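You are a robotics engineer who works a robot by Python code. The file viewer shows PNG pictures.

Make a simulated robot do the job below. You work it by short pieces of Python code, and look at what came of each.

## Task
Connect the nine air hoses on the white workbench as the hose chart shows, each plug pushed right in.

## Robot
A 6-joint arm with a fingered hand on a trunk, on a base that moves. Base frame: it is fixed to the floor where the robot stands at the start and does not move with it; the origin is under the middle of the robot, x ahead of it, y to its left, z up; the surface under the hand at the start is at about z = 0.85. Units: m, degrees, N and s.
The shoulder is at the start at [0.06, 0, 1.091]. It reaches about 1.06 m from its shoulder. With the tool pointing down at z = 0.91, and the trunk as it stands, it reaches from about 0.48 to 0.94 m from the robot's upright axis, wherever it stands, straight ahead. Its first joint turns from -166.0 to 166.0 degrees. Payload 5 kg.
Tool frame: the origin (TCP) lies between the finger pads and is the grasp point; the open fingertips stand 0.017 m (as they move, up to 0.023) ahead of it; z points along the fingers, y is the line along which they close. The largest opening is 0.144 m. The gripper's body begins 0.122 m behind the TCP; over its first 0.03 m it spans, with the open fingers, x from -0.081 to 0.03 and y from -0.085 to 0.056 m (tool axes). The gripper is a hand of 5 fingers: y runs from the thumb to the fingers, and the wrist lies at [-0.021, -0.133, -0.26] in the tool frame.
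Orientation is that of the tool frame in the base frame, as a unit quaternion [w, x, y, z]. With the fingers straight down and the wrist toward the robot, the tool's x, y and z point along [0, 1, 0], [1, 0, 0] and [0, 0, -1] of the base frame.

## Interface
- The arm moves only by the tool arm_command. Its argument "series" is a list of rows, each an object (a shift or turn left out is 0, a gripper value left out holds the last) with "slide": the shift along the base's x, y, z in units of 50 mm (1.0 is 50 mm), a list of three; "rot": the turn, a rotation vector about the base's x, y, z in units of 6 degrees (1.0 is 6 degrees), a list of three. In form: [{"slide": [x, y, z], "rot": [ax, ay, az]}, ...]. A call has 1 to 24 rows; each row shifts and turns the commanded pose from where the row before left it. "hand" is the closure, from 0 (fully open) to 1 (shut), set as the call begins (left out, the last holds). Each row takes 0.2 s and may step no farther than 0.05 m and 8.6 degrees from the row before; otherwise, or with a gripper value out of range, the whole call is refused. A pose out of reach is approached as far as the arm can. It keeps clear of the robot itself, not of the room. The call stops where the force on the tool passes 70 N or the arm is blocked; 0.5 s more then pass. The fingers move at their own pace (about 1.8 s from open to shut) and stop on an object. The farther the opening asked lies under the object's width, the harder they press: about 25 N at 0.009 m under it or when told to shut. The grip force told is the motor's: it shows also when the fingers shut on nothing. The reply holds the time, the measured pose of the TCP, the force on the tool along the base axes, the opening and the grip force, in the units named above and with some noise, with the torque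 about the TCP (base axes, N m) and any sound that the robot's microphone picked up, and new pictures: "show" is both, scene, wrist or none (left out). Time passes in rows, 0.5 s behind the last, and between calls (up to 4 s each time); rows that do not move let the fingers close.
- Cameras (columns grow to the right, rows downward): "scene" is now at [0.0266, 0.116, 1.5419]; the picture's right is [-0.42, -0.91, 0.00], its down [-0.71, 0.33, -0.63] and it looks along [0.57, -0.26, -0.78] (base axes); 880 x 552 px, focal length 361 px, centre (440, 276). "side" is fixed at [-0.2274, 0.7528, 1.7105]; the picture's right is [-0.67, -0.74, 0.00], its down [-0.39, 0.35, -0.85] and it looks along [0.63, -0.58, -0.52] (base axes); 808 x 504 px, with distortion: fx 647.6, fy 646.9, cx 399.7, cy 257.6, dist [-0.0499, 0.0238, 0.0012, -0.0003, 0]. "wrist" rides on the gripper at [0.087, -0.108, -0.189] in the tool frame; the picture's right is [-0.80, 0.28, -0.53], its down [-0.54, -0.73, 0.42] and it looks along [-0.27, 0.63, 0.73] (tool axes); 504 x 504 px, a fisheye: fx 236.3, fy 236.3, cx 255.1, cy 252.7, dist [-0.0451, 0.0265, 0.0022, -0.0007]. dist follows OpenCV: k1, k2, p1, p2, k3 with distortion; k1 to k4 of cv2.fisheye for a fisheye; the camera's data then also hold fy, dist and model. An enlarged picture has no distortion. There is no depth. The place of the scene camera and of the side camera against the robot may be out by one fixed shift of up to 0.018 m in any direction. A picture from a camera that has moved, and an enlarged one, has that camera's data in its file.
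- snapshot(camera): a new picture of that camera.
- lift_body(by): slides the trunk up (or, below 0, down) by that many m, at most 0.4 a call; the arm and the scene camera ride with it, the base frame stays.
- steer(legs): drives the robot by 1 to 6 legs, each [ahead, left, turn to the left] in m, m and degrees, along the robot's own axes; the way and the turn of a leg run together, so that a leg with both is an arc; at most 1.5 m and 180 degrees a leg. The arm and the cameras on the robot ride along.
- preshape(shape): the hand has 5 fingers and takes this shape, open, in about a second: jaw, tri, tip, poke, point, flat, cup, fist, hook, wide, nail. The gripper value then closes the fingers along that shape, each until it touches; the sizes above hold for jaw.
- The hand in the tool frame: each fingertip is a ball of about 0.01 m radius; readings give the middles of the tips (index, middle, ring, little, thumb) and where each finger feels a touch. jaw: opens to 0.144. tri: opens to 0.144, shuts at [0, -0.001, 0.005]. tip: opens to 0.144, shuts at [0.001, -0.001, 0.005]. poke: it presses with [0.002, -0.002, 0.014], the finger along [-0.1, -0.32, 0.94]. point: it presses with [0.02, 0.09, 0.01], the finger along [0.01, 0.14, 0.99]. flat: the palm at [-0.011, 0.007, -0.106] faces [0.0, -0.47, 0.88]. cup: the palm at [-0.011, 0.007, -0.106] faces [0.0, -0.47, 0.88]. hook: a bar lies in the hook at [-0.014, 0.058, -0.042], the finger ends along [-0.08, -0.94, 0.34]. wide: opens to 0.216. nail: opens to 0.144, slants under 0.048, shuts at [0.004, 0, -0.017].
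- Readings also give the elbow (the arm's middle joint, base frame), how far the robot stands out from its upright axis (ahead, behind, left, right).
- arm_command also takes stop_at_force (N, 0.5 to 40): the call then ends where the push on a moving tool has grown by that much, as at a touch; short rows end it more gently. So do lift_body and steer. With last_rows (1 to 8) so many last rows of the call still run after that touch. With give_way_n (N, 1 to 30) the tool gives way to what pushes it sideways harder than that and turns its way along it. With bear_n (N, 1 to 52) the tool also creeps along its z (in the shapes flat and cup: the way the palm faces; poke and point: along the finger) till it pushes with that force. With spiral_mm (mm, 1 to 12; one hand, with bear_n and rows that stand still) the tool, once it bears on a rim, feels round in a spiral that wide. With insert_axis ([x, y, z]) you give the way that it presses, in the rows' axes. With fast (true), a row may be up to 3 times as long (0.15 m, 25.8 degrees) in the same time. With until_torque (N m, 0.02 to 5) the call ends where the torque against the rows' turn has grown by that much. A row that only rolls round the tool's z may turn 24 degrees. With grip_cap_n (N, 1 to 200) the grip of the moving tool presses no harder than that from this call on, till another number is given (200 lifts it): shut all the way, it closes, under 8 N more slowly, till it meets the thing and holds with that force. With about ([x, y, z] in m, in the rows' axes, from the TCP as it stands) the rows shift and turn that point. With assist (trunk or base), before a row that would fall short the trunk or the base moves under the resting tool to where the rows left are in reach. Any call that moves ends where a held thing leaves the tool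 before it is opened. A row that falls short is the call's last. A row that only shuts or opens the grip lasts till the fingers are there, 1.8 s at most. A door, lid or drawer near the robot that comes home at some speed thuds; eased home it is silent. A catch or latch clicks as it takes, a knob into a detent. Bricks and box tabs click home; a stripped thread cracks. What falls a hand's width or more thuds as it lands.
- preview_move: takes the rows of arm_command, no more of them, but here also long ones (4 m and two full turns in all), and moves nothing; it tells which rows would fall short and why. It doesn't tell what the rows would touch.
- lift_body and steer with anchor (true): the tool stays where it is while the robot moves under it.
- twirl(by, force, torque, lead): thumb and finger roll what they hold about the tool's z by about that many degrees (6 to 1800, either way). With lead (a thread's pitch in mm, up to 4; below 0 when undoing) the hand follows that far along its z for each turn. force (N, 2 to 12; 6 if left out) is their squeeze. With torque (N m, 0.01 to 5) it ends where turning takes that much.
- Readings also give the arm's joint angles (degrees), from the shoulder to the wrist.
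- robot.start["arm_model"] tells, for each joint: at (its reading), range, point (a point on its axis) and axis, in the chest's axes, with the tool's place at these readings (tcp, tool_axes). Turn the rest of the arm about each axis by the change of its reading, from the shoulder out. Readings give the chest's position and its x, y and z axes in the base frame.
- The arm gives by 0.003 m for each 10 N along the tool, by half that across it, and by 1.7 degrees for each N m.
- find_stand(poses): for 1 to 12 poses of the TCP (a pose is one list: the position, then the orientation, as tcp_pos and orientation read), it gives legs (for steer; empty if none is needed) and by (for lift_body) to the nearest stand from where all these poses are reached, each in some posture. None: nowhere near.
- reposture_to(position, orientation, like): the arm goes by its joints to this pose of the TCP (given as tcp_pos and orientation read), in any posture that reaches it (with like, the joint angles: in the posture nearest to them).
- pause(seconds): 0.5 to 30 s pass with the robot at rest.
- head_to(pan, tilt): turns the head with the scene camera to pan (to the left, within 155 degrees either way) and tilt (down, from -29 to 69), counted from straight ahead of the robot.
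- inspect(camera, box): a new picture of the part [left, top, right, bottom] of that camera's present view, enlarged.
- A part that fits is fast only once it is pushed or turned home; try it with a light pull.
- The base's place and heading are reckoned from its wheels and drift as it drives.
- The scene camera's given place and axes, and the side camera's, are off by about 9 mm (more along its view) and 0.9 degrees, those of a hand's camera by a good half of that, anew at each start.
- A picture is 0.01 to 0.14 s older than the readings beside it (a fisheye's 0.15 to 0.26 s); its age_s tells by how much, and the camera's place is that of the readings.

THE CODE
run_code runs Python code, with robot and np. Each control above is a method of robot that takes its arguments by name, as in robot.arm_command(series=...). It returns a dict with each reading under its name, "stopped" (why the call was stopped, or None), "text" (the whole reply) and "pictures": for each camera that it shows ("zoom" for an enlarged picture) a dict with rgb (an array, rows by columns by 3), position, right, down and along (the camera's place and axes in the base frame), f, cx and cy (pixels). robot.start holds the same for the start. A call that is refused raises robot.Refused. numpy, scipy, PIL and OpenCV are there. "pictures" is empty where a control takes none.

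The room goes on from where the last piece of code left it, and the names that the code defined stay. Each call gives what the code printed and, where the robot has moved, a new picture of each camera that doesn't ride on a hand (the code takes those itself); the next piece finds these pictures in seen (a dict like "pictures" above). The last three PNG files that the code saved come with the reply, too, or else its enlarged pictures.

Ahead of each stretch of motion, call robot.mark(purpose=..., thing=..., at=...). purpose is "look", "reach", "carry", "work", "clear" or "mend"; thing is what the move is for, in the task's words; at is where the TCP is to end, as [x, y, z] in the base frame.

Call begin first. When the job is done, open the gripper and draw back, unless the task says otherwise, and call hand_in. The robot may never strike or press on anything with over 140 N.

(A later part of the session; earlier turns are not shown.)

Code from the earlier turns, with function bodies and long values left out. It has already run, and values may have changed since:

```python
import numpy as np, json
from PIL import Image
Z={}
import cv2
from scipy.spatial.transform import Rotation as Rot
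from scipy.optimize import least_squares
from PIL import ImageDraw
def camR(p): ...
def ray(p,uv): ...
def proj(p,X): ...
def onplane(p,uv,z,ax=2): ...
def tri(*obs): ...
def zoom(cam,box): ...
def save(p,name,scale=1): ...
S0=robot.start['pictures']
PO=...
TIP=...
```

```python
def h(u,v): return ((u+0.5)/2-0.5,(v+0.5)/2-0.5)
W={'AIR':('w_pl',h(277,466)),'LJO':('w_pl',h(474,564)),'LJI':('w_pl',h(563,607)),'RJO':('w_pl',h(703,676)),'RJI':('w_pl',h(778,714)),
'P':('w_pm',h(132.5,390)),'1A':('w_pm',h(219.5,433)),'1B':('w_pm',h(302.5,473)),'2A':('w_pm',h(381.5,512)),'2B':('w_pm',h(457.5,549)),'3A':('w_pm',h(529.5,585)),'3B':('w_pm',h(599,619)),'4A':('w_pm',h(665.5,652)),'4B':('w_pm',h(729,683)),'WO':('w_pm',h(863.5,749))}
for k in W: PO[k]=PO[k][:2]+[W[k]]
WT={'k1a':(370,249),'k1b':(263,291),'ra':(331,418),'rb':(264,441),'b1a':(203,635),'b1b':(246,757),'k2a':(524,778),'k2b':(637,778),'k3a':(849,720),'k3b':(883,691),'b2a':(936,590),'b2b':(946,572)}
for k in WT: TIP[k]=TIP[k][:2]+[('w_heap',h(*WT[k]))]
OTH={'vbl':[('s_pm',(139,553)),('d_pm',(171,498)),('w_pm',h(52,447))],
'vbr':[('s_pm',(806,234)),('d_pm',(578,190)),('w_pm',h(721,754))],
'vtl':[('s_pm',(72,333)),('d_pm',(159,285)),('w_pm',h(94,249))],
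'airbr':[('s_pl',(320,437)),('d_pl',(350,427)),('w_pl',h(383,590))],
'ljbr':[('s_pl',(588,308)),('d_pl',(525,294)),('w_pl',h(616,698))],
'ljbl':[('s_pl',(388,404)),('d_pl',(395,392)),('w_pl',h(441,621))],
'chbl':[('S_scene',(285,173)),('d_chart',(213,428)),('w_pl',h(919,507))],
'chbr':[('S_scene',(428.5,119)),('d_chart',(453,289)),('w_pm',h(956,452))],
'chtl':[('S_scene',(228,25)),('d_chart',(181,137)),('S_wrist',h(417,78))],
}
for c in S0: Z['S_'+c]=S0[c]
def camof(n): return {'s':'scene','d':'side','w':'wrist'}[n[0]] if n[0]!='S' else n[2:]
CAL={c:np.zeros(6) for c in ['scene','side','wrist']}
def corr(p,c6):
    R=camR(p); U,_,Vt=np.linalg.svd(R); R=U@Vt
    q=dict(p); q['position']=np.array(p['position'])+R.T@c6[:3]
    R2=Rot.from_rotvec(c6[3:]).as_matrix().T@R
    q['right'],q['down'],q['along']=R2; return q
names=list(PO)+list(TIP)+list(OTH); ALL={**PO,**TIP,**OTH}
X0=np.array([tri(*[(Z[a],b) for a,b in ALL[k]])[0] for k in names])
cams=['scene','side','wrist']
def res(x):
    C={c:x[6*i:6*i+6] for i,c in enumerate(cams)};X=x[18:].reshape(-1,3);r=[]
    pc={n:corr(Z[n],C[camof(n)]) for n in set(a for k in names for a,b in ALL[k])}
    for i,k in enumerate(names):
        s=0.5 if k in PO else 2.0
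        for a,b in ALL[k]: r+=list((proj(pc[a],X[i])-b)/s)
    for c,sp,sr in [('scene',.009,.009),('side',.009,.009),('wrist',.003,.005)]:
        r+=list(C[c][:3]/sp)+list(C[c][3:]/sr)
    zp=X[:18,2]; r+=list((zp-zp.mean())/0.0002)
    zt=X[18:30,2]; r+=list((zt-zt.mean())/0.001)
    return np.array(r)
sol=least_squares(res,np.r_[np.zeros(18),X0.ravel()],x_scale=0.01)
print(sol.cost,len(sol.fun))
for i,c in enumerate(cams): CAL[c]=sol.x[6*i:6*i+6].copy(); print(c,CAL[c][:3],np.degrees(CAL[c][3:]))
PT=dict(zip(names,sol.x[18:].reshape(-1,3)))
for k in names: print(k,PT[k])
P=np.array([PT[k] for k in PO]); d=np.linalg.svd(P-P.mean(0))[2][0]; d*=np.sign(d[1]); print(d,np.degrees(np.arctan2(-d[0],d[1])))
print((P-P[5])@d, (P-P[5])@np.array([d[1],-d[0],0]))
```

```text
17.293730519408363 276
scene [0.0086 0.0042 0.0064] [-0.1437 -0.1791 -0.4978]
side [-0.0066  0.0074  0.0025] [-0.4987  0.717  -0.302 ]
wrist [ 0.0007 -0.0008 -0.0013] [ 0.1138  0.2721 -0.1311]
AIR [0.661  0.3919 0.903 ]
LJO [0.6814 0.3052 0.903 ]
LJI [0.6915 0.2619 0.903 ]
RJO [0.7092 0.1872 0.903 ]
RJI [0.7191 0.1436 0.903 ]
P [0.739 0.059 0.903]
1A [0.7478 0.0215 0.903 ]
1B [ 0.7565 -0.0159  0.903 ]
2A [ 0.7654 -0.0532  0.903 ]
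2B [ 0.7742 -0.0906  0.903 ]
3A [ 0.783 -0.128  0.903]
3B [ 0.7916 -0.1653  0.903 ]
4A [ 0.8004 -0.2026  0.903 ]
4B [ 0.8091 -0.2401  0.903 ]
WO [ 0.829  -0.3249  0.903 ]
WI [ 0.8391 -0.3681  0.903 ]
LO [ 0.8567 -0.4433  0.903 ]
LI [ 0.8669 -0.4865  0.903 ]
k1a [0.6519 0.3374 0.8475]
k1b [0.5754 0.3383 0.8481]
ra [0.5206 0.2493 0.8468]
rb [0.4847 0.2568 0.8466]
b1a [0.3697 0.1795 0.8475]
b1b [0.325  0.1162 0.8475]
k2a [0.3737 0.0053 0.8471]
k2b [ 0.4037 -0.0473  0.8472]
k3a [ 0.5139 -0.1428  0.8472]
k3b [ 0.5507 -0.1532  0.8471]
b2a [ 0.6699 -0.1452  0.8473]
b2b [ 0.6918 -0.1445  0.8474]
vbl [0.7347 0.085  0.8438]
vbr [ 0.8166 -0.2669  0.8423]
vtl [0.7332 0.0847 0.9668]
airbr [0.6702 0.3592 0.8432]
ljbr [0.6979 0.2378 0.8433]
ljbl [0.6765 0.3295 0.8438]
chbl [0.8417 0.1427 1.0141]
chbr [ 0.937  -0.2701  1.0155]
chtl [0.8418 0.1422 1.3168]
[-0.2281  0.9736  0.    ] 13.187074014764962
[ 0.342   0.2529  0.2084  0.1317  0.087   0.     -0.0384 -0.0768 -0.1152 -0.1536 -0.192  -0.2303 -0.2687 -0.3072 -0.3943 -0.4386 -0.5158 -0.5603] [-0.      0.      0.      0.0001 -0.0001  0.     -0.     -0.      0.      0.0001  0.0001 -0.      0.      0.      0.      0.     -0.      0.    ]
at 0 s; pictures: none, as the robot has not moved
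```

```python
YAW=13.187; ZT=0.8433
def cz(cam,box): return corr(zoom(cam,box),CAL[cam])
def topview(ps,xr,yr,z,res=0.001,grid=0.05):
    # image: up = +x, left = +y
    xs=np.arange(xr[1],xr[0],-res); ys=np.arange(yr[1],yr[0],-res)
    G=np.stack(np.meshgrid(xs,ys,indexing='ij'),-1); P=np.c_[G.reshape(-1,2),np.full(G.shape[0]*G.shape[1],z)]
    out=np.zeros(G.shape[:2]+(3,),np.uint8)
    for p in ps:
        uv=proj(p,P).reshape(G.shape).astype(np.float32)
        im=cv2.remap(p['rgb'],uv[...,0],uv[...,1],cv2.INTER_CUBIC)
        H,Wd=p['rgb'].shape[:2]; m=(uv[...,0]>1)&(uv[...,0]<Wd-2)&(uv[...,1]>1)&(uv[...,1]<H-2)&(((P-p['position'])@p['along']).reshape(G.shape[:2])>0)
        out[m]=im[m]
    im=Image.fromarray(out); dr=ImageDraw.Draw(im,'RGBA')
    if grid:
        for x in np.arange(np.ceil(xr[0]/grid)*grid,xr[1],grid):
            v=(xr[1]-x)/res; dr.line([(0,v),(im.width,v)],fill=(0,160,0,60)); dr.text((2,v-10),'%.2f'%x,fill=(255,255,0,255))
        for y in np.arange(np.ceil(yr[0]/grid)*grid,yr[1],grid):
            u=(yr[1]-y)/res; dr.line([(u,0),(u,im.height)],fill=(0,160,0,60)); dr.text((u+2,2),'%.2f'%y,fill=(255,255,0,255))
    return im
ps=[corr(S0['scene'],CAL['scene'])]+[cz('scene',b) for b in [[130,200,400,420],[330,190,600,400],[400,110,640,300]]]
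topview(ps,(0.2,1.05),(-0.85,0.55),ZT+0.004).save('top.png')
ps2=[corr(S0['side'],CAL['side'])]+[cz('side',b) for b in [[220,250,500,440],[420,160,640,330]]]
topview(ps2,(0.2,1.05),(-0.85,0.55),ZT+0.004).save('top2.png')
p=cz('scene',[320,340,400,395]); topview([p],(0.3,0.45),(0.07,0.22),ZT+0.007,res=0.0002,grid=0.01).save('top3.png')
```

```text
at 0 s; pictures: top.png, top2.png, top3.png
```

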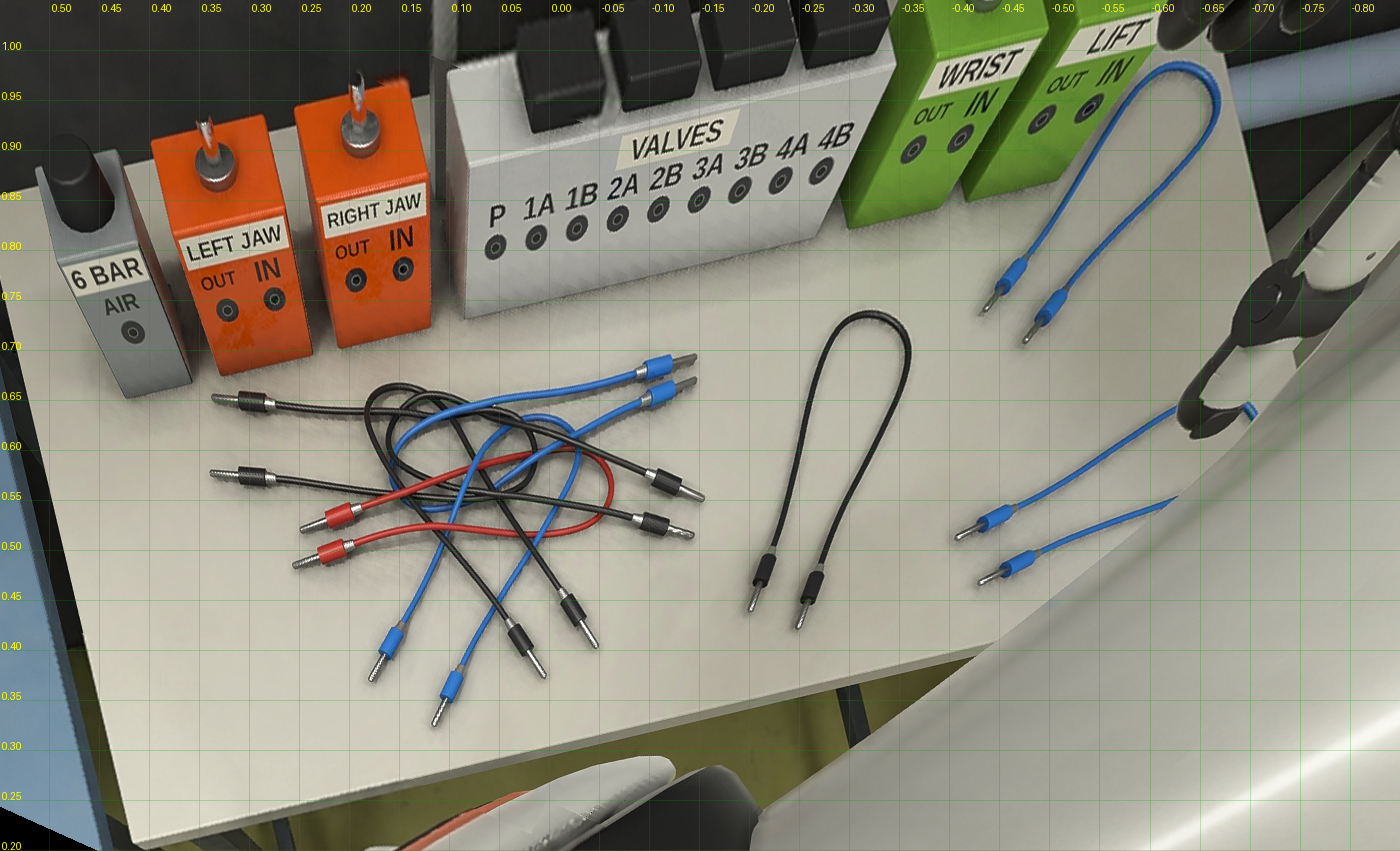

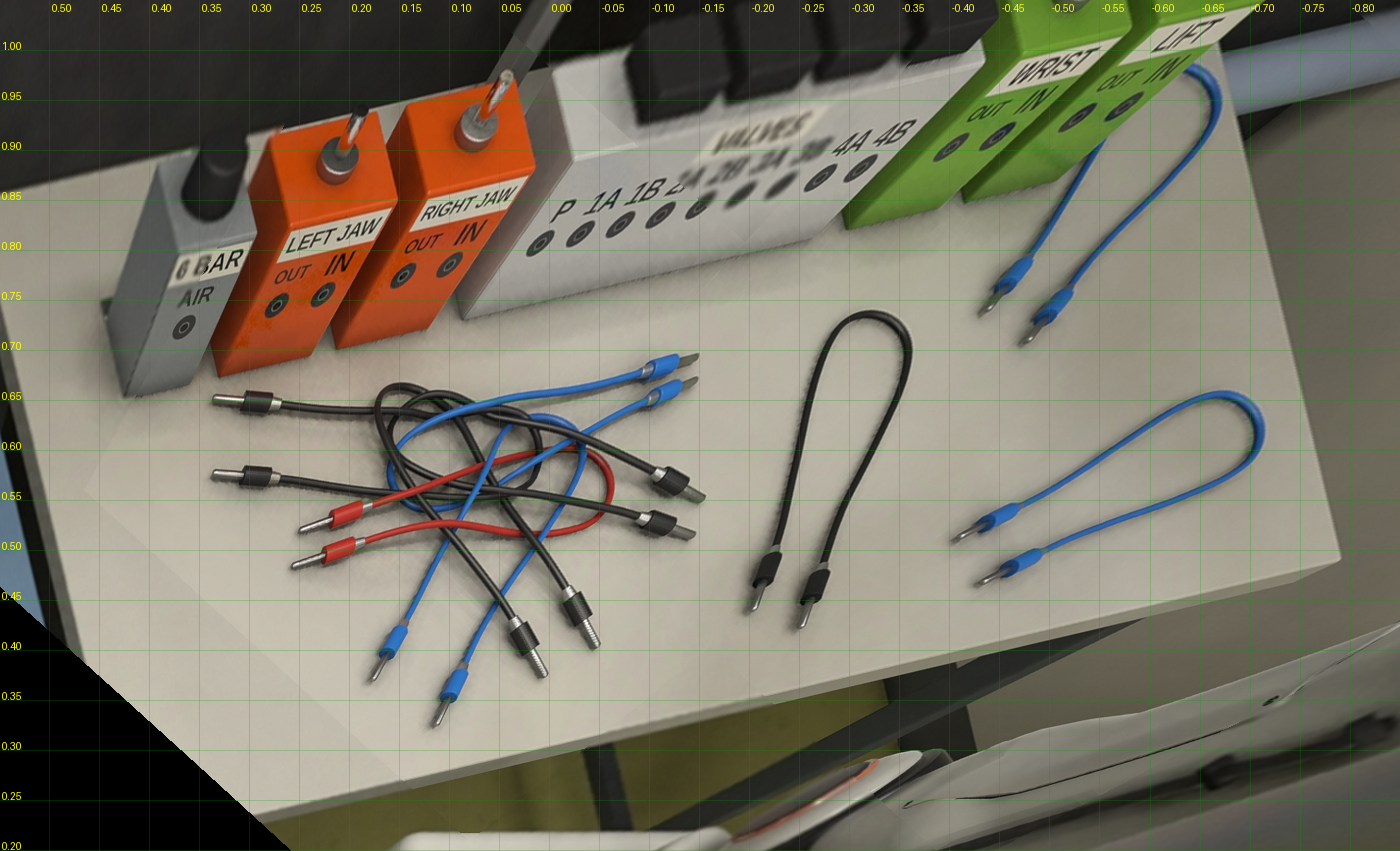

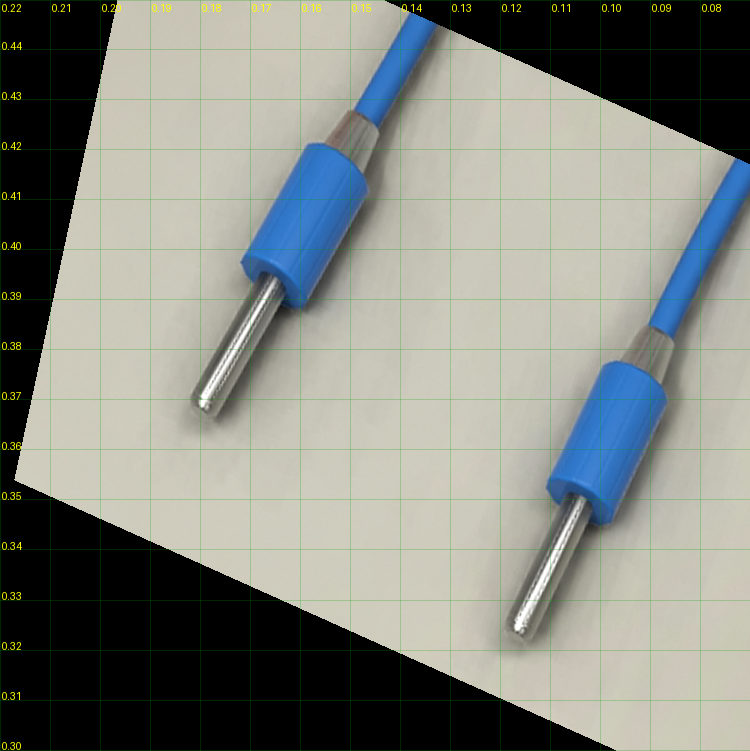

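```python
AM=robot.start['arm_model']
Q0=np.array(AM['at']);JP=np.array(AM['point']);JA=np.array(AM['axis']);JR=np.array(AM['range'])
T0p=np.array(AM['tcp']);T0R=np.array(AM['tool_axes']).T
U,_,Vt=np.linalg.svd(T0R);T0R=U@Vt
JI=[0,1,3,4,5,6]
def fk(q,chest=(np.array([0,0,1.0903]),np.eye(3)),full=False):
    R=np.eye(3);t=np.zeros(3);pts=[];axs=[]
    for i in JI:
        pts.append(R@JP[i]+t);axs.append(R@JA[i])
        Ri=Rot.from_rotvec(JA[i]/np.linalg.norm(JA[i])*np.radians(q[i]-Q0[i])).as_matrix()
        t=R@(JP[i]-Ri@JP[i])+t;R=R@Ri
    cp,cR=chest
    p=cR@(R@T0p+t)+cp;Rt=cR@R@T0R
    if full: return p,Rt,np.array(pts)@cR.T+cp,np.array(axs)@cR.T
    return p,Rt
def ik(p,R,q,chest=(np.array([0,0,1.0903]),np.eye(3)),it=40):
    q=np.array(q,float)
    for _ in range(it):
        pp,RR,pts,axs=fk(q,chest,True)
        e=np.r_[p-pp,0.3*Rot.from_matrix(R@RR.T).as_rotvec()]
        if np.linalg.norm(e)<2e-5: break
        J=np.array([np.r_[np.cross(a,pp-o),0.3*a] for a,o in zip(axs,pts)]).T
        dq=J.T@np.linalg.solve(J@J.T+1e-4*np.eye(6),e)
        m=np.abs(dq).max()
        if m>0.3: dq*=0.3/m
        q[JI]+=np.degrees(dq)
    return q,np.linalg.norm(e)
def toolR(yaw,pitch=20,roll=0):
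    y,t=np.radians([yaw,pitch]);a=np.array([np.cos(y),np.sin(y),0]);u=np.array([0,0,1.])
    x=np.cos(t)*a+np.sin(t)*u;z=np.sin(t)*a-np.cos(t)*u
    R=np.c_[x,np.cross(z,x),z]
    return Rot.from_rotvec(a*np.radians(roll)).as_matrix()@R
def quat(R):
    q=Rot.from_matrix(R).as_quat();return [float(q[3]),float(q[0]),float(q[1]),float(q[2])]
def q2R(q): return Rot.from_quat([q[1],q[2],q[3],q[0]]).as_matrix()
NV=np.array([np.cos(np.radians(YAW)),np.sin(np.radians(YAW)),0]);LV=np.array([-NV[1],NV[0],0]);UP=np.array([0,0,1.])
def walk(p0,y0,t0,p1,y1,t1,q,chest,n=30):
    qs=[];em=0
    for s in np.linspace(0,1,n+1)[1:]:
        q,e=ik(p0+(p1-p0)*s,toolR(y0+(y1-y0)*s,t0+(t1-t0)*s),q,chest);qs.append(q);em=max(em,e)
    return np.array(qs),em
ch0=(np.array([0,0,1.0903]),np.eye(3))
p0=np.array(robot.start['tcp_pos'])
for k in ['AIR','LJO','RJI','P','2B','4B','WI','LI']:
    qs,e=walk(p0,90,0,PT[k]-0.015*NV,YAW,20,Q0,ch0); print(k,qs[-1].round(0),round(e,4))
qP=walk(p0,90,0,PT['P']-0.1*NV,YAW,20,Q0,ch0)[0][-1]
GR={'k1a':(.649,.297,86),'k1b':(.573,.297,85),'ra':(.535,.209,110),'rb':(.498,.218,110),'b1a':(.407,.16,151),'b1b':(.364,.098,155),'k2a':(.41,.029,215),'k2b':(.441,-.024,212),'k3a':(.526,-.102,256),'k3b':(.568,-.115,246),'b2a':(.657,-.108,290),'b2b':(.684,-.108,284),'k4a':(.48,-.215,162),'k4b':(.463,-.263,161)}
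for k,(x,y,a) in GR.items():
    for aa in [a,a-360]:
        qs,e=walk(PT['P']-0.1*NV,YAW,20,np.array([x,y,0.855]),aa,20,qP,ch0)
        ok=((qs>=JR[:,0]-1e-6)&(qs<=JR[:,1]+1e-6)).all() and e<1e-3
        print(k,aa,qs[-1].round(0),round(e,4),'OK' if ok else '--', 'j6min',np.abs(qs[:,5]).min().round(0))
```

```text
AIR [-48.  48.   0.  71. -69.  90. 121.] 0.0
LJO [-41.  40.   0.  83. -68.  80. 124.] 0.0
RJI [-26.  32.   0.  97. -70.  64. 125.] 0.0
P [-17.  31.   0. 100. -71.  57. 124.] 0.0
2B [ -1.  32.   0.  97. -70.  45. 116.] 0.0
4B [ 13.  39.   0.  85. -61.  37. 100.] 0.0
WI [ 23.  50.   0.  66. -47.  37.  78.] 0.0
LI [ 30.  72.   0.  26. -34.  52.  50.] 0.0
k1a 86 [ -24.   28.    0.  113. -133.    3.  165.] 0.0 OK j6min 3.0
k1a -274 [-24. 139.   0. -89. -37. 108. 359.] 0.0103 -- j6min 63.0
k1b 85 [ -28.   20.    0.  126. -141.   10.  174.] 0.0 -- j6min 10.0
k1b -275 [-28.  20.   0. 126. 219.  10. 175.] 0.0 -- j6min 9.0
ra 110 [  -9.   17.    0.  131. -269.   26.  258.] 0.0 -- j6min 9.0
ra -250 [ -9.  17.   0. 131.  91.  26. 258.] 0.0 -- j6min 26.0
rb 110 [ -11.   13.    0.  137. -261.   25.  252.] 0.0 -- j6min 11.0
rb -250 [-11.  13.   0. 137.  99.  25. 252.] 0.0 -- j6min 25.0
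b1a 151 [   1.   15.    0.  133. -314.   57.  240.] 0.0 -- j6min 9.0
b1a -209 [  1.  15.   0. 133.  46.  57. 240.] 0.0 -- j6min 57.0
b1b 155 [  11.   12.    0.  138. -324.   63.  232.] 0.0 -- j6min 9.0
b1b -205 [ 11.  12.   0. 138.  36.  63. 232.] 0.0 -- j6min 60.0
k2a 215 [   2.   31.    0.  108. -370.   95.  201.] 0.0 -- j6min 7.0
k2a -145 [  2.  31.   0. 108. -10.  95. 201.] 0.0 -- j6min 58.0
k2b 212 [   8.   35.    0.  101. -374.  100.  198.] 0.0 -- j6min 7.0
k2b -148 [  8.  35.   0. 101. -14. 100. 198.] 0.0 -- j6min 58.0
k3a 256 [   3.   44.    0.   84. -406.  113.  164.] 0.0 -- j6min 4.0
k3a -104 [  3.  44.   0.  84. -46. 113. 164.] 0.0 OK j6min 56.0
k3b 246 [   6.   53.    0.   68. -408.  124.  162.] 0.0 -- j6min 4.0
k3b -114 [  6.  53.   0.  68. -48. 124. 162.] 0.0 OK j6min 57.0
b2a 290 [  -3.   55.    0.   65.  -63. -246.  139.] 0.0047 -- j6min 4.0
b2a -70 [ -3.  55.   0.  65. -63. 114. 139.] 0.0 OK j6min 55.0
b2b 284 [  -2.   63.    0.   49.  -69. -233.  132.] 0.0233 -- j6min 5.0
b2b -76 [ -2.  63.   0.  49. -69. 127. 132.] 0.0 OK j6min 55.0
k4a 162 [  38.   43.    0.   87. -362.  100.  214.] 0.0 -- j6min 6.0
k4a -198 [ 38.  43.   0.  87.  -2. 100. 214.] 0.0 -- j6min 59.0
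k4b 161 [  43.   45.    0.   82. -366.  104.  211.] 0.0 -- j6min 7.0
k4b -199 [ 43.  45.   0.  82.  -6. 104. 211.] 0.0 -- j6min 59.0
at 0 s; pictures: none, as the robot has not moved
```

```python
for dz in [-0.1,-0.15,-0.2,-0.25]:
  for pit in [17]:
    ch=(np.array([0,0,1.0903+dz]),np.eye(3)); print('dz',dz,'pitch',pit)
    qP=walk(p0+[0,0,dz],90,0,PT['P']-0.1*NV,YAW,pit,Q0,ch)[0][-1]
    for k in ['AIR','P','2B','4B','WI']:
        qs,e=walk(PT['P']-0.1*NV,YAW,pit,PT[k]-0.015*NV,YAW,pit,qP,ch); print('  ',k,qs[-1].round(0),round(e,4))
    for k,(x,y,a) in GR.items():
        aa=a if a<235 else a-360
        qs,e=walk(PT['P']-0.1*NV,YAW,pit,np.array([x,y,0.855]),aa,pit,qP,ch)
        ok=((qs>=JR[:,0]-1e-6)&(qs<=JR[:,1]+1e-6)).all() and e<1e-3
        print('  ',k,aa,qs[-1].round(0),round(e,4),'OK' if ok else '--', 'j6min',np.abs(qs[:,5]).min().round(0))
```

```text
dz -0.1 pitch 17
   AIR [-47.  44.   0.  62. -72. 104. 104.] 0.0
   P [-17.  24.   0.  93. -65.  69. 104.] 0.0
   2B [ -1.  26.   0.  90. -61.  58.  95.] 0.0
   4B [ 13.  34.   0.  78. -53.  51.  80.] 0.0
   WI [ 22.  47.   0.  57. -44.  53.  62.] 0.0
   k1a 86 [-25.  18.   0. 109. -26.  16.  50.] 0.0 OK j6min 16.0
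   k1b 85 [-30.   9.   0. 122. -45.  15.  74.] 0.0 OK j6min 15.0
   ra 110 [-11.   3.   0. 129.  52.  26. -60.] 0.0 OK j6min 11.0
   rb 110 [-13.  -2.   0. 135.  53.  24. -59.] 0.0 OK j6min 11.0
   b1a 151 [   1.   -0.    0.  133.   34.   64. -107.] 0.0 OK j6min 14.0
   b1b 155 [  11.   -4.    0.  137.   26.   74. -118.] 0.0 OK j6min 14.0
   k2a 215 [   3.   19.    0.  107.  -15.  108. -163.] 0.0 OK j6min 15.0
   k2b 212 [   9.   24.    0.  100.  -19.  113. -167.] 0.0 OK j6min 15.0
   k3a -104 [  4.  36.   0.  82. -52. 127. 152.] 0.0 OK j6min 69.0
   k3b -114 [  7.  45.   0.  67. -56. 139. 150.] 0.0 OK j6min 69.0
   b2a -70 [ -2.  48.   0.  61. -71. 129. 123.] 0.0 OK j6min 67.0
   b2b -76 [ -1.  58.   0.  44. -81. 145. 113.] 0.0 OK j6min 68.0
   k4a 162 [  38.   33.    0.   87.   -6.  109. -147.] 0.0 OK j6min 15.0
   k4b 161 [  43.   35.    0.   83.  -10.  113. -152.] 0.0 OK j6min 15.0
dz -0.15 pitch 17
   AIR [-47.  42.   0.  57. -75. 110.  97.] 0.0
   P [-17.  22.   0.  89. -64.  74.  97.] 0.0
   2B [ -1.  23.   0.  87. -59.  63.  88.] 0.0
   4B [ 13.  32.   0.  74. -51.  57.  73.] 0.0
   WI [ 22.  46.   0.  52. -43.  59.  56.] 0.0
   k1a 86 [-25.  14.   0. 107. -21.  23.  41.] 0.0 OK j6min 23.0
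   k1b 85 [-30.   4.   0. 119. -33.  22.  58.] 0.0 OK j6min 22.0
   ra 110 [-11.  -2.   0. 126.  38.  32. -48.] 0.0 OK j6min 20.0
   rb 110 [-13.  -7.   0. 132.  37.  30. -44.] 0.0 OK j6min 20.0
   b1a 151 [   1.   -5.    0.  130.   28.   71. -102.] 0.0 OK j6min 23.0
   b1b 155 [  11.  -10.    0.  134.   20.   81. -114.] 0.0 OK j6min 24.0
   k2a 215 [   3.   15.    0.  105.  -20.  117. -166.] 0.0 OK j6min 24.0
   k2b 212 [   9.   21.    0.   98.  -24.  121. -170.] 0.0 OK j6min 24.0
   k3a -104 [  4.  33.   0.  79. -59. 137. 144.] 0.0 OK j6min 74.0
   k3b -114 [  7.  43.   0.  63. -66. 151. 140.] 0.0 OK j6min 75.0
   b2a -70 [ -2.  46.   0.  58. -78. 138. 115.] 0.0 OK j6min 73.0
   b2b -76 [ -1.  57.   0.  39. -95. 160.  98.] 0.0 OK j6min 73.0
   k4a 162 [  38.   30.    0.   84.  -10.  116. -148.] 0.0 OK j6min 24.0
   k4b 161 [  43.   32.    0.   80.  -14.  121. -153.] 0.0 OK j6min 24.0
dz -0.2 pitch 17
   AIR [-47.  42.   0.  51. -79. 118.  89.] 0.0
   P [-17.  20.   0.  85. -64.  80.  90.] 0.0
   2B [ -1.  22.   0.  82. -58.  69.  81.] 0.0
   4B [ 13.  31.   0.  69. -50.  63.  67.] 0.0
   WI [ 22.  46.   0.  44. -43.  67.  49.] 0.0
   k1a 86 [-25.  11.   0. 103. -19.  30.  36.] 0.0 OK j6min 30.0
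   k1b 85 [-30.   1.   0. 116. -28.  30.  48.] 0.0 OK j6min 30.0
   ra 110 [-11.  -5.   0. 122.  27.  38. -39.] 0.0 OK j6min 29.0
   rb 110 [-13. -11.   0. 128.  26.  37. -35.] 0.0 OK j6min 29.0
   b1a 151 [  1.  -9.   0. 126.  23.  77. -98.] 0.0 OK j6min 33.0
   b1b 155 [  11.  -13.    0.  130.   16.   89. -112.] 0.0 OK j6min 34.0
   k2a 215 [   3.   13.    0.  101.  -25.  127. -169.] 0.0 OK j6min 33.0
   k2b 212 [   9.   18.    0.   94.  -30.  131. -174.] 0.0 -- j6min 33.0
   k3a -104 [  4.  31.   0.  75. -69. 150. 134.] 0.0 OK j6min 80.0
   k3b -114 [  7.  41.   0.  59. -93. 180. 112.] 0.0004 -- j6min 81.0
   b2a -70 [ -2.  45.   0.  53. -88. 150. 103.] 0.0 OK j6min 79.0
   b2b -76 [  -1.   55.    0.   36. -108.  173.   83.] 0.0141 -- j6min 79.0
   k4a 162 [  38.   27.    0.   81.  -14.  124. -150.] 0.0 OK j6min 33.0
   k4b 161 [  43.   30.    0.   76.  -19.  129. -156.] 0.0 OK j6min 33.0
dz -0.25 pitch 17
   AIR [-47.  44.   0.  41. -86. 128.  77.] 0.0
   P [-17.  19.   0.  79. -65.  86.  83.] 0.0
   2B [ -1.  21.   0.  76. -58.  75.  74.] 0.0
   4B [ 13.  31.   0.  62. -50.  70.  60.] 0.0
   WI [ 22.  49.   0.  32. -45.  78.  41.] 0.0
   k1a 86 [-25.   9.   0.  99. -19.  38.  31.] 0.0 OK j6min 38.0
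   k1b 85 [-30.  -2.   0. 111. -26.  38.  42.] 0.0 OK j6min 38.0
   ra 110 [-11.  -8.   0. 117.  20.  45. -34.] 0.0 OK j6min 38.0
   rb 110 [-13. -14.   0. 123.  18.  44. -30.] 0.0 OK j6min 38.0
   b1a 151 [  1. -12.   0. 121.  18.  84. -95.] 0.0 OK j6min 41.0
   b1b 155 [  11.  -16.    0.  125.   11.   96. -109.] 0.0 OK j6min 42.0
   k2a 215 [   3.   10.    0.   97.  -32.  138. -174.] 0.0 -- j6min 42.0
   k2b 212 [   9.   16.    0.   90.  -37.  143. -181.] 0.0 -- j6min 42.0
   k3a -104 [  4.  30.   0.  70. -92. 174. 111.] 0.0 -- j6min 87.0
   k3b -114 [  7.  39.   0.  55. -88. 174. 117.] 0.0405 -- j6min 87.0
   b2a -70 [  -2.   45.    0.   45. -114.  176.   75.] 0.0 -- j6min 85.0
   b2b -76 [  -2.   53.    0.   32. -111.  173.   79.] 0.0428 -- j6min 86.0
   k4a 162 [  38.   26.    0.   76.  -19.  133. -153.] 0.0 OK j6min 41.0
   k4b 161 [  43.   29.    0.   71.  -25.  139. -159.] 0.0 OK j6min 41.0
at 0 s; pictures: none, as the robot has not moved
```

```python
def brighten(a,g=0.6): return (255*(a/255.)**g).astype(np.uint8)
pa=cz('scene',[290,245,430,335]);pb=cz('side',[305,295,445,385]);pc=cz('wrist',[85,180,165,260])
for nm,p in [('ta',pa),('tb',pb),('tc',pc)]:
    q=dict(p);q['rgb']=brighten(p['rgb'])
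    topview([q],(0.49,0.68),(-0.08,0.21),ZT+0.008,res=0.0002,grid=0).save(nm+'.png')
```

```text
at 0 s; pictures: ta.png, tb.png, tc.png
```

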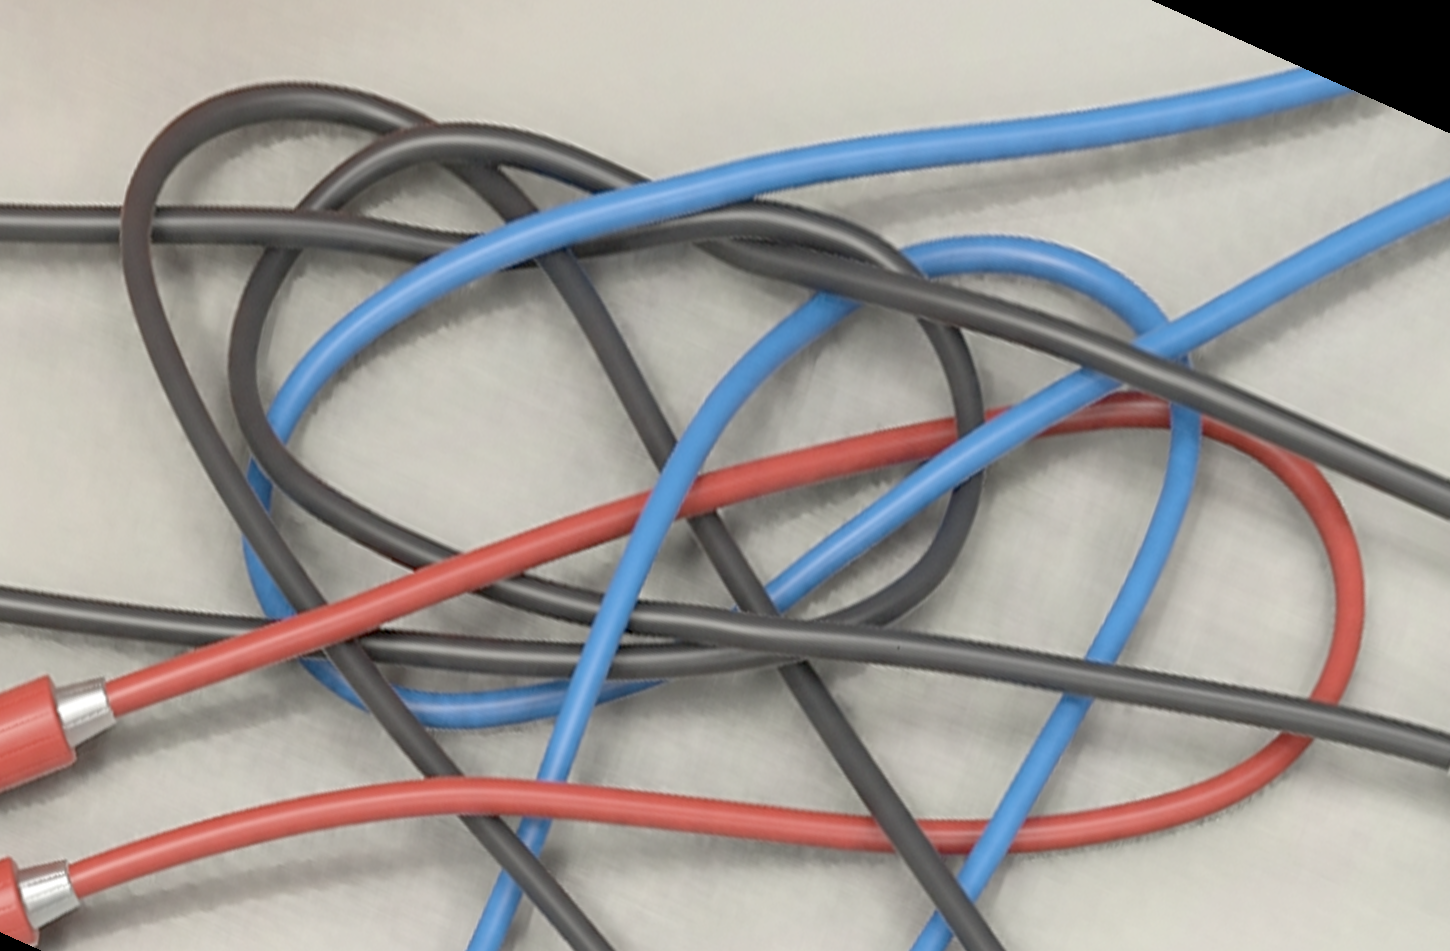

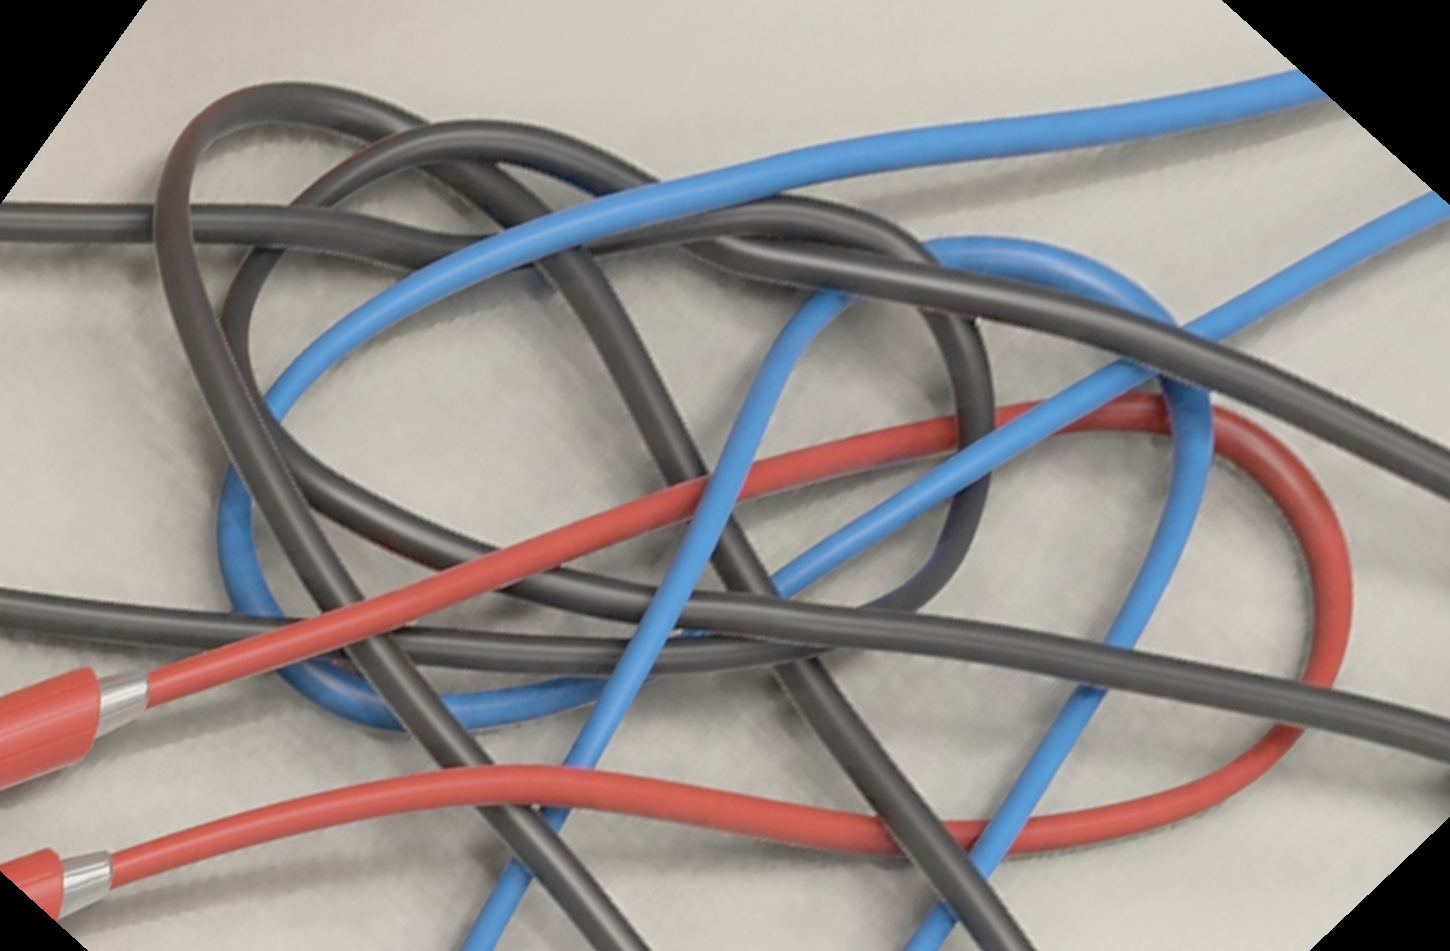

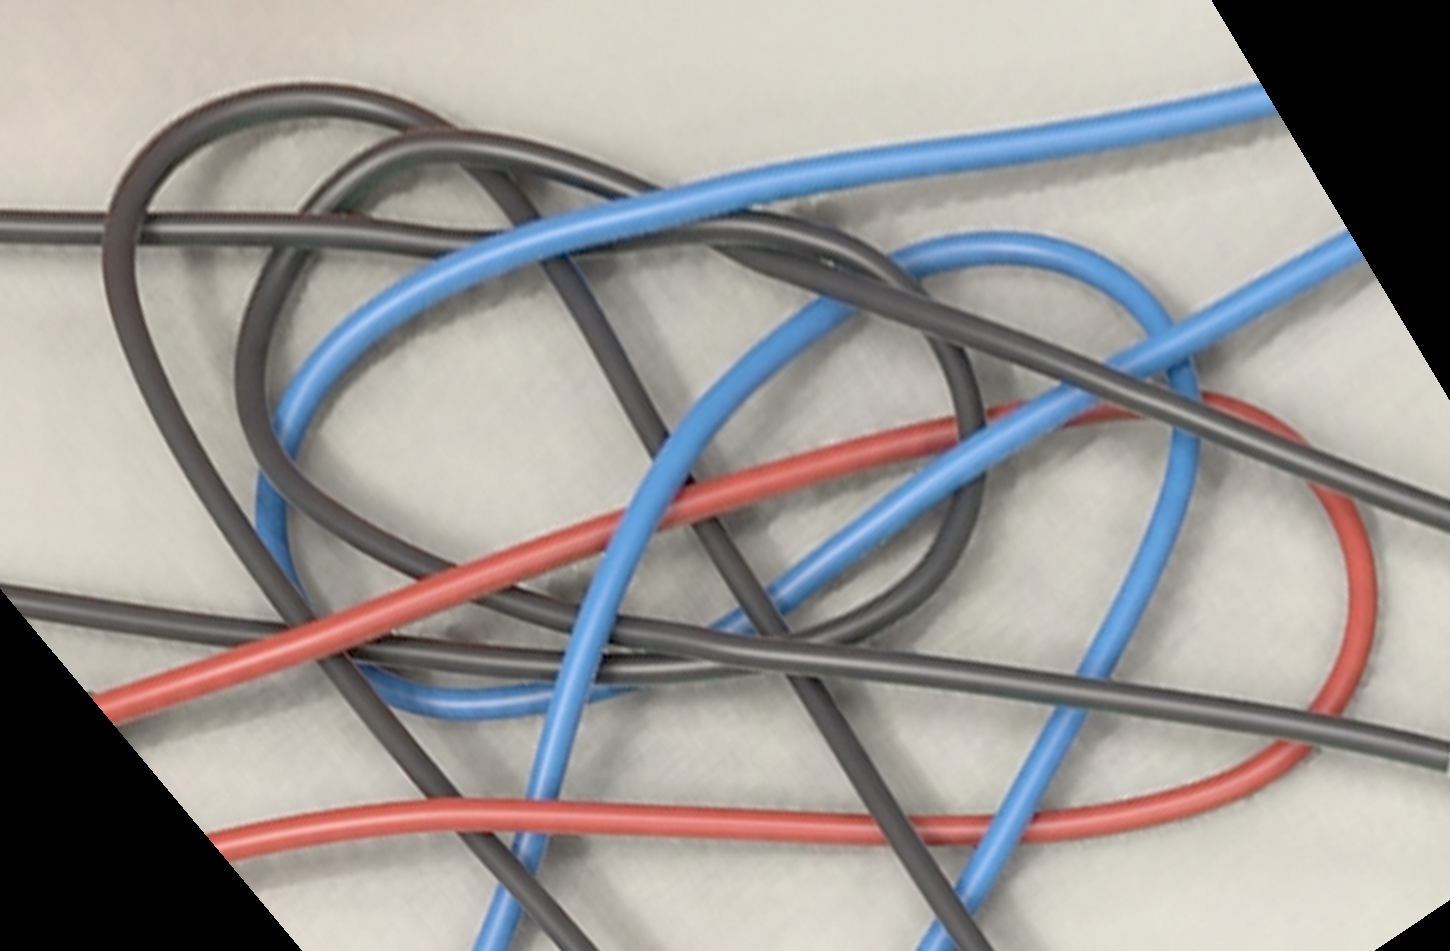

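```python
LOG=[]
def st(r,full=False):
    global CUR
    CUR=r; LOG.append({k:v for k,v in r.items() if k!='pictures'})
    if full: print(r['text'])
    else: print('t',r['t'],'p',r['tcp_pos'],'F',r['wrist_force'],'T',r['torque'],'w',r['gripper_width'],'g',r['finger_force'],'q',r['joint angles'],'stop',r['stopped'],{k:r[k] for k in r if 'sound' in k or 'touch' in k or 'heard' in k})
    return r
robot.mark(purpose='reach',thing='black hose plug',at=[0.526,-0.102,0.855])
st(robot.lift_body(by=-0.15),True)
st(robot.preshape(shape='tip'),True)
a=zoom('side',[470,30,770,290]);save(a,'a.png')
w=robot.snapshot(camera='wrist')['pictures']['wrist'];save(w,'c.png',2)
print(CUR.keys())
```

```text
t: 2.4
tcp_pos: [0.3655, -0.2143, 1.0998]
orientation: [0.0, 0.707, 0.707, 0.001]
wrist_force: [0.2, 0.0, -0.7]
torque: [-0.01, 0.0, 0.01]
gripper_width: 0.1436
finger_force: 0.2
shape: jaw
fingertips: [[0.0091, 0.0809, 0.005], [-0.0157, 0.0819, 0.0059], [-0.0381, 0.0833, -0.0011], [-0.0606, 0.0792, -0.0263], [-0.0007, -0.0823, 0.0036]]
joint angles: [53.9, -24.7, 0.0, 109.1, 4.5, 88.1, -82.5]
elbow: [-0.0049, 0.0915, 1.2811]
trunk travel left (down, up): [-0.35, 0.24]
robot x, y, heading: [0.0009, 0.0022, -0.2]
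stands out: [0.473, 0.319, 0.319, 0.319]
chest position: [-0.001, 0.0003, 0.9437]
chest axes: [[1.0, 0.0, 0.0], [0.0, 1.0, -0.0001], [0.0, 0.0001, 1.0]]
head pan, tilt: [-24.7, 51.1]
t: 3.3
tcp_pos: [0.3654, -0.2143, 1.0999]
orientation: [0.001, 0.708, 0.706, 0.0]
wrist_force: [0.6, 0.3, -0.1]
torque: [0.02, -0.01, -0.01]
gripper_width: 0.1398
finger_force: 0.0
shape: tip
fingertips: [[0.0009, 0.0764, 0.0058], [-0.013, -0.0046, -0.0599], [-0.0361, -0.0097, -0.076], [-0.0515, -0.0129, -0.0795], [-0.0007, -0.0823, 0.0036]]
joint angles: [53.9, -24.8, 0.0, 109.1, 4.5, 88.0, -82.5]
elbow: [-0.007, 0.0922, 1.284]
trunk travel left (down, up): [-0.35, 0.24]
robot x, y, heading: [0.0009, 0.0022, -0.2]
stands out: [0.455, 0.319, 0.319, 0.319]
chest position: [-0.001, 0.0004, 0.9437]
chest axes: [[1.0, 0.0, 0.0], [0.0, 1.0, -0.0001], [0.0, 0.0001, 1.0]]
head pan, tilt: [-24.7, 51.1]
dict_keys(['stopped', 'text', 't', 'tcp_pos', 'orientation', 'wrist_force', 'torque', 'gripper_width', 'finger_force', 'shape', 'fingertips', 'joint angles', 'elbow', 'trunk travel left (down, up)', 'robot x, y, heading', 'stands out', 'chest position', 'chest axes', 'head pan, tilt', 'pictures'])
at 3 s; pictures: scene, side, a.png, c.png
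```

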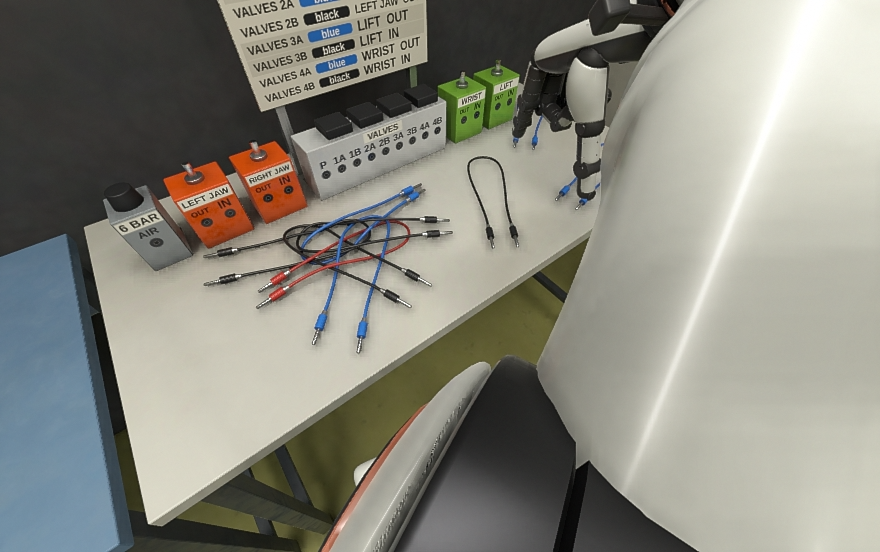

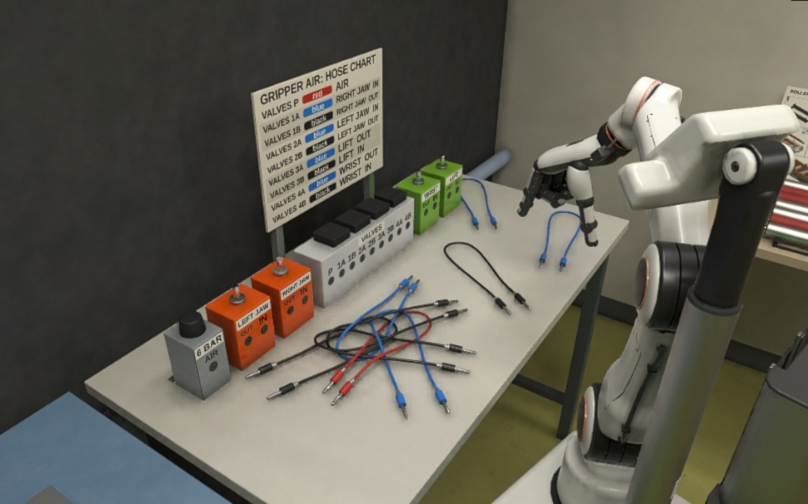

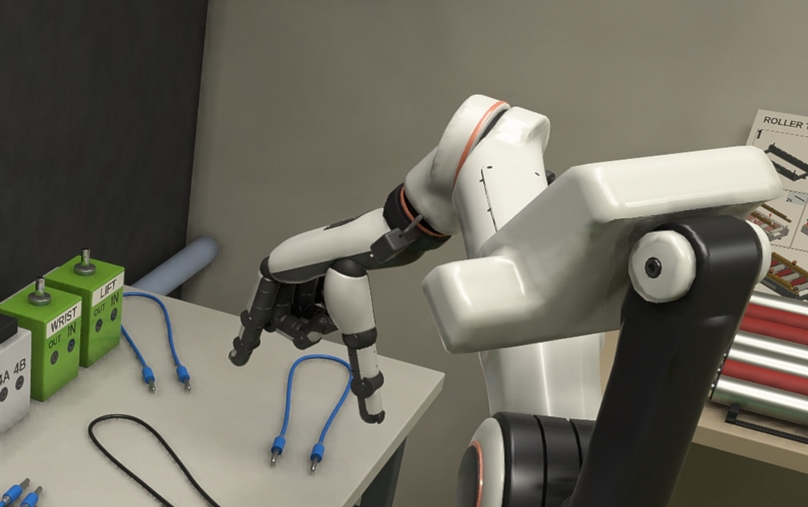

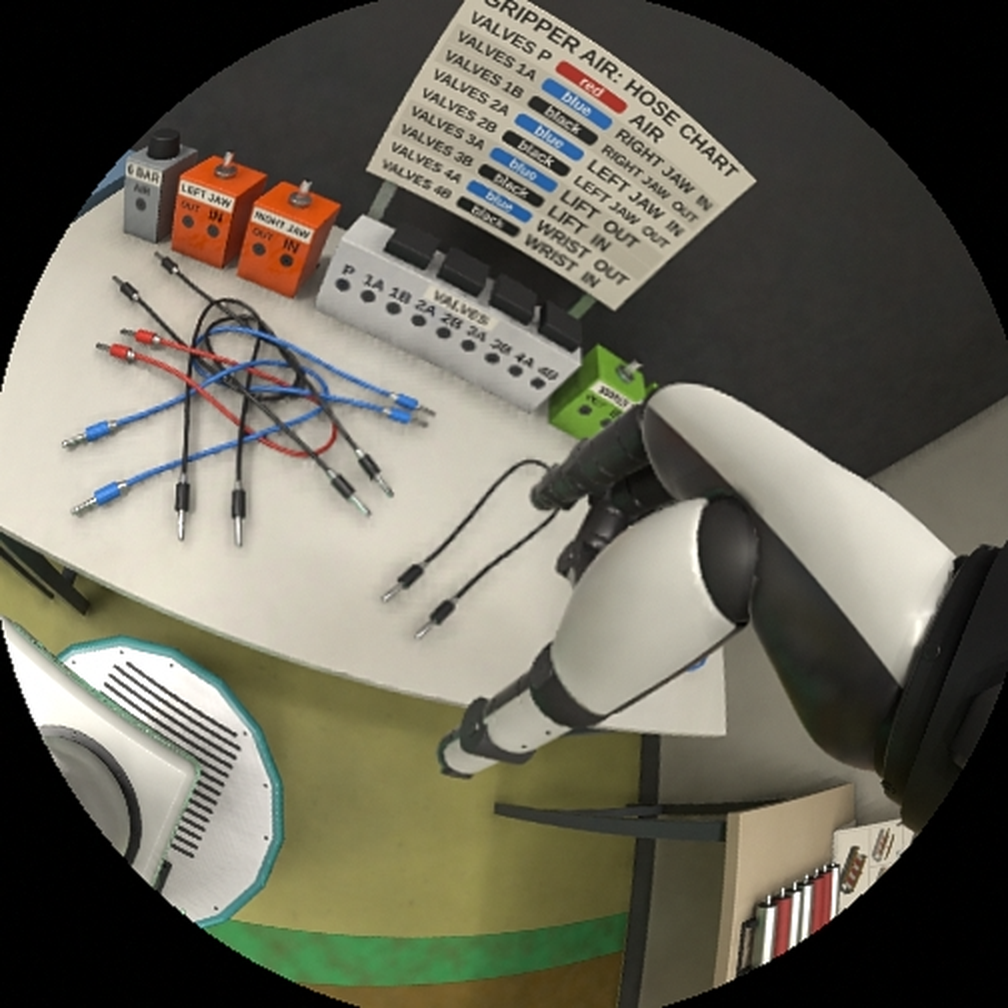

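```python
import time
SZ={'scene':(880,552),'side':(808,504),'wrist':(504,504)}
def snap(cam): return robot.snapshot(camera=cam)['pictures'][cam]
def boxfor(base,pts,cam,minhalf=0):
    uv=np.atleast_2d(proj(corr(base,CAL[cam]),pts)); lo=uv.min(0);hi=uv.max(0);c=(lo+hi)/2
    hs=np.maximum((hi-lo)/2,minhalf);Wd,H=SZ[cam]
    b=[max(0,c[0]-hs[0]),max(0,c[1]-hs[1]),min(Wd,c[0]+hs[0]),min(H,c[1]+hs[1])]
    if b[2]-b[0]<8 or b[3]-b[1]<8: return None
    return [int(np.floor(b[0])),int(np.floor(b[1])),int(np.ceil(b[2])),int(np.ceil(b[3]))]
def around(pts,r):
    pts=np.atleast_2d(pts);return np.concatenate([pts+s*r*e for e in np.eye(3) for s in(-1,1)])
def rect(p,c,e1,e2,half,res):
    t=np.arange(-half,half+res/2,res);A,B=np.meshgrid(t,t)
    P=c+A.reshape(-1,1)*e1+B.reshape(-1,1)*e2
    uv=proj(p,P).reshape(len(t),len(t),2).astype(np.float32)
    return cv2.remap(p['rgb'],uv[...,0],uv[...,1],cv2.INTER_CUBIC,borderMode=cv2.BORDER_CONSTANT,borderValue=(0,0,0)),t
RP=0.0095
def findport(praw,cam,X,search=0.008):
    p=corr(praw,CAL[cam]);res=0.0002
    im,t=rect(p,X,-LV,-UP,search+0.0135,res)
    g=im.max(2).astype(np.float32)
    tt=np.arange(-0.013,0.013+res/2,res);r=np.hypot(*np.meshgrid(tt,tt))
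    T=np.clip((r-RP)/0.0008+0.5,0,1).astype(np.float32);M=((r>0.0052)&(r<0.0125)).astype(np.float32)
    sc=cv2.matchTemplate(g,T,cv2.TM_CCOEFF_NORMED,mask=M);sc=np.nan_to_num(sc,nan=0,posinf=0,neginf=0)
    i,j=np.unravel_index(sc.argmax(),sc.shape)
    if not(0<i<sc.shape[0]-1 and 0<j<sc.shape[1]-1): return None,0,im
    di=0.5*(sc[i-1,j]-sc[i+1,j])/(sc[i-1,j]-2*sc[i,j]+sc[i+1,j]);dj=0.5*(sc[i,j-1]-sc[i,j+1])/(sc[i,j-1]-2*sc[i,j]+sc[i,j+1])
    o=(len(tt)-1)/2;a=t[0]+(j+dj+o)*res;b=t[0]+(i+di+o)*res
    Xd=X-a*LV-b*UP
    im=im.copy();cv2.circle(im,(int(round((j+dj+o)*16)),int(round((i+di+o)*16))),int(RP/res*16),(255,255,0),1,cv2.LINE_AA,4)
    return proj(p,Xd),float(sc[i,j]),im
PORTS=list(PO);PP={k:PT[k].copy() for k in PORTS}
GROUPS=[['AIR','LJO','LJI'],['RJO','RJI','P'],['1A','1B','2A','2B'],['3A','3B','4A','4B'],['WO','WI','LO','LI']]
VIEWS=[];USED=set();STAND=0
def strip(p): return {k:v for k,v in p.items() if k!='rgb'}
def observe(cam,groups=None,thr=0.9,search=0.008,show=None,add=True):
    base=snap(cam);obs=[];ims=[]
    for g in groups or GROUPS:
        g=[k for k in g if k not in USED]
        if not g: continue
        pts=np.array([PP[k] for k in g]);bc=corr(base,CAL[cam])
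        dv=pts-bc['position'];ca=dv@bc['along']/np.linalg.norm(dv,axis=1)
        if (ca<0.45).any(): continue
        b=boxfor(base,around(pts,0.022),cam,25)
        if b is None: continue
        try: z=zoom(cam,b)
        except robot.Refused as e: print('ref',e);continue
        for k in g:
            uv,s,im=findport(z,cam,PP[k],search)
            ims.append(cv2.putText(cv2.resize(im,(160,160)),'%s %.2f'%(k,s),(2,12),0,0.45,(0,255,0) if s>thr else (255,0,255),1))
            if s>thr: obs.append((k,strip(z),uv))
    v=dict(cam=cam,obs=obs,stand=STAND,t=CUR['t'])
    if obs and add: VIEWS.append(v)
    if show and ims:
        while len(ims)%6: ims.append(np.zeros((160,160,3),np.uint8))
        save(np.vstack([np.hstack(ims[i:i+6]) for i in range(0,len(ims),6)]),show)
    print(cam,[ (k,tuple(((lambda X:[(X-PP[k])@LV,(X-PP[k])[2]])(hitface(corr(z,CAL[cam]),uv,PP[k]))*np.array(1000)).round(1))) for k,z,uv in obs])
    return v
def hitface(p,uv,X):
    o,d=ray(p,uv);return o+d*((X-o)@NV)/(d@NV)
t0=time.time()
observe('scene',show='a.png');observe('side',show='b.png');observe('wrist',show='c.png');print(time.time()-t0)
```

```text
scene []
side [('LJI', (np.float64(0.3), np.float64(0.3)))]
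wrist [('LJO', (np.float64(-2.2), np.float64(1.4))), ('LJI', (np.float64(-2.3), np.float64(1.4))), ('RJI', (np.float64(-2.4), np.float64(1.4)))]
19.10071039199829
at 3 s; pictures: a.png, b.png, c.png
```

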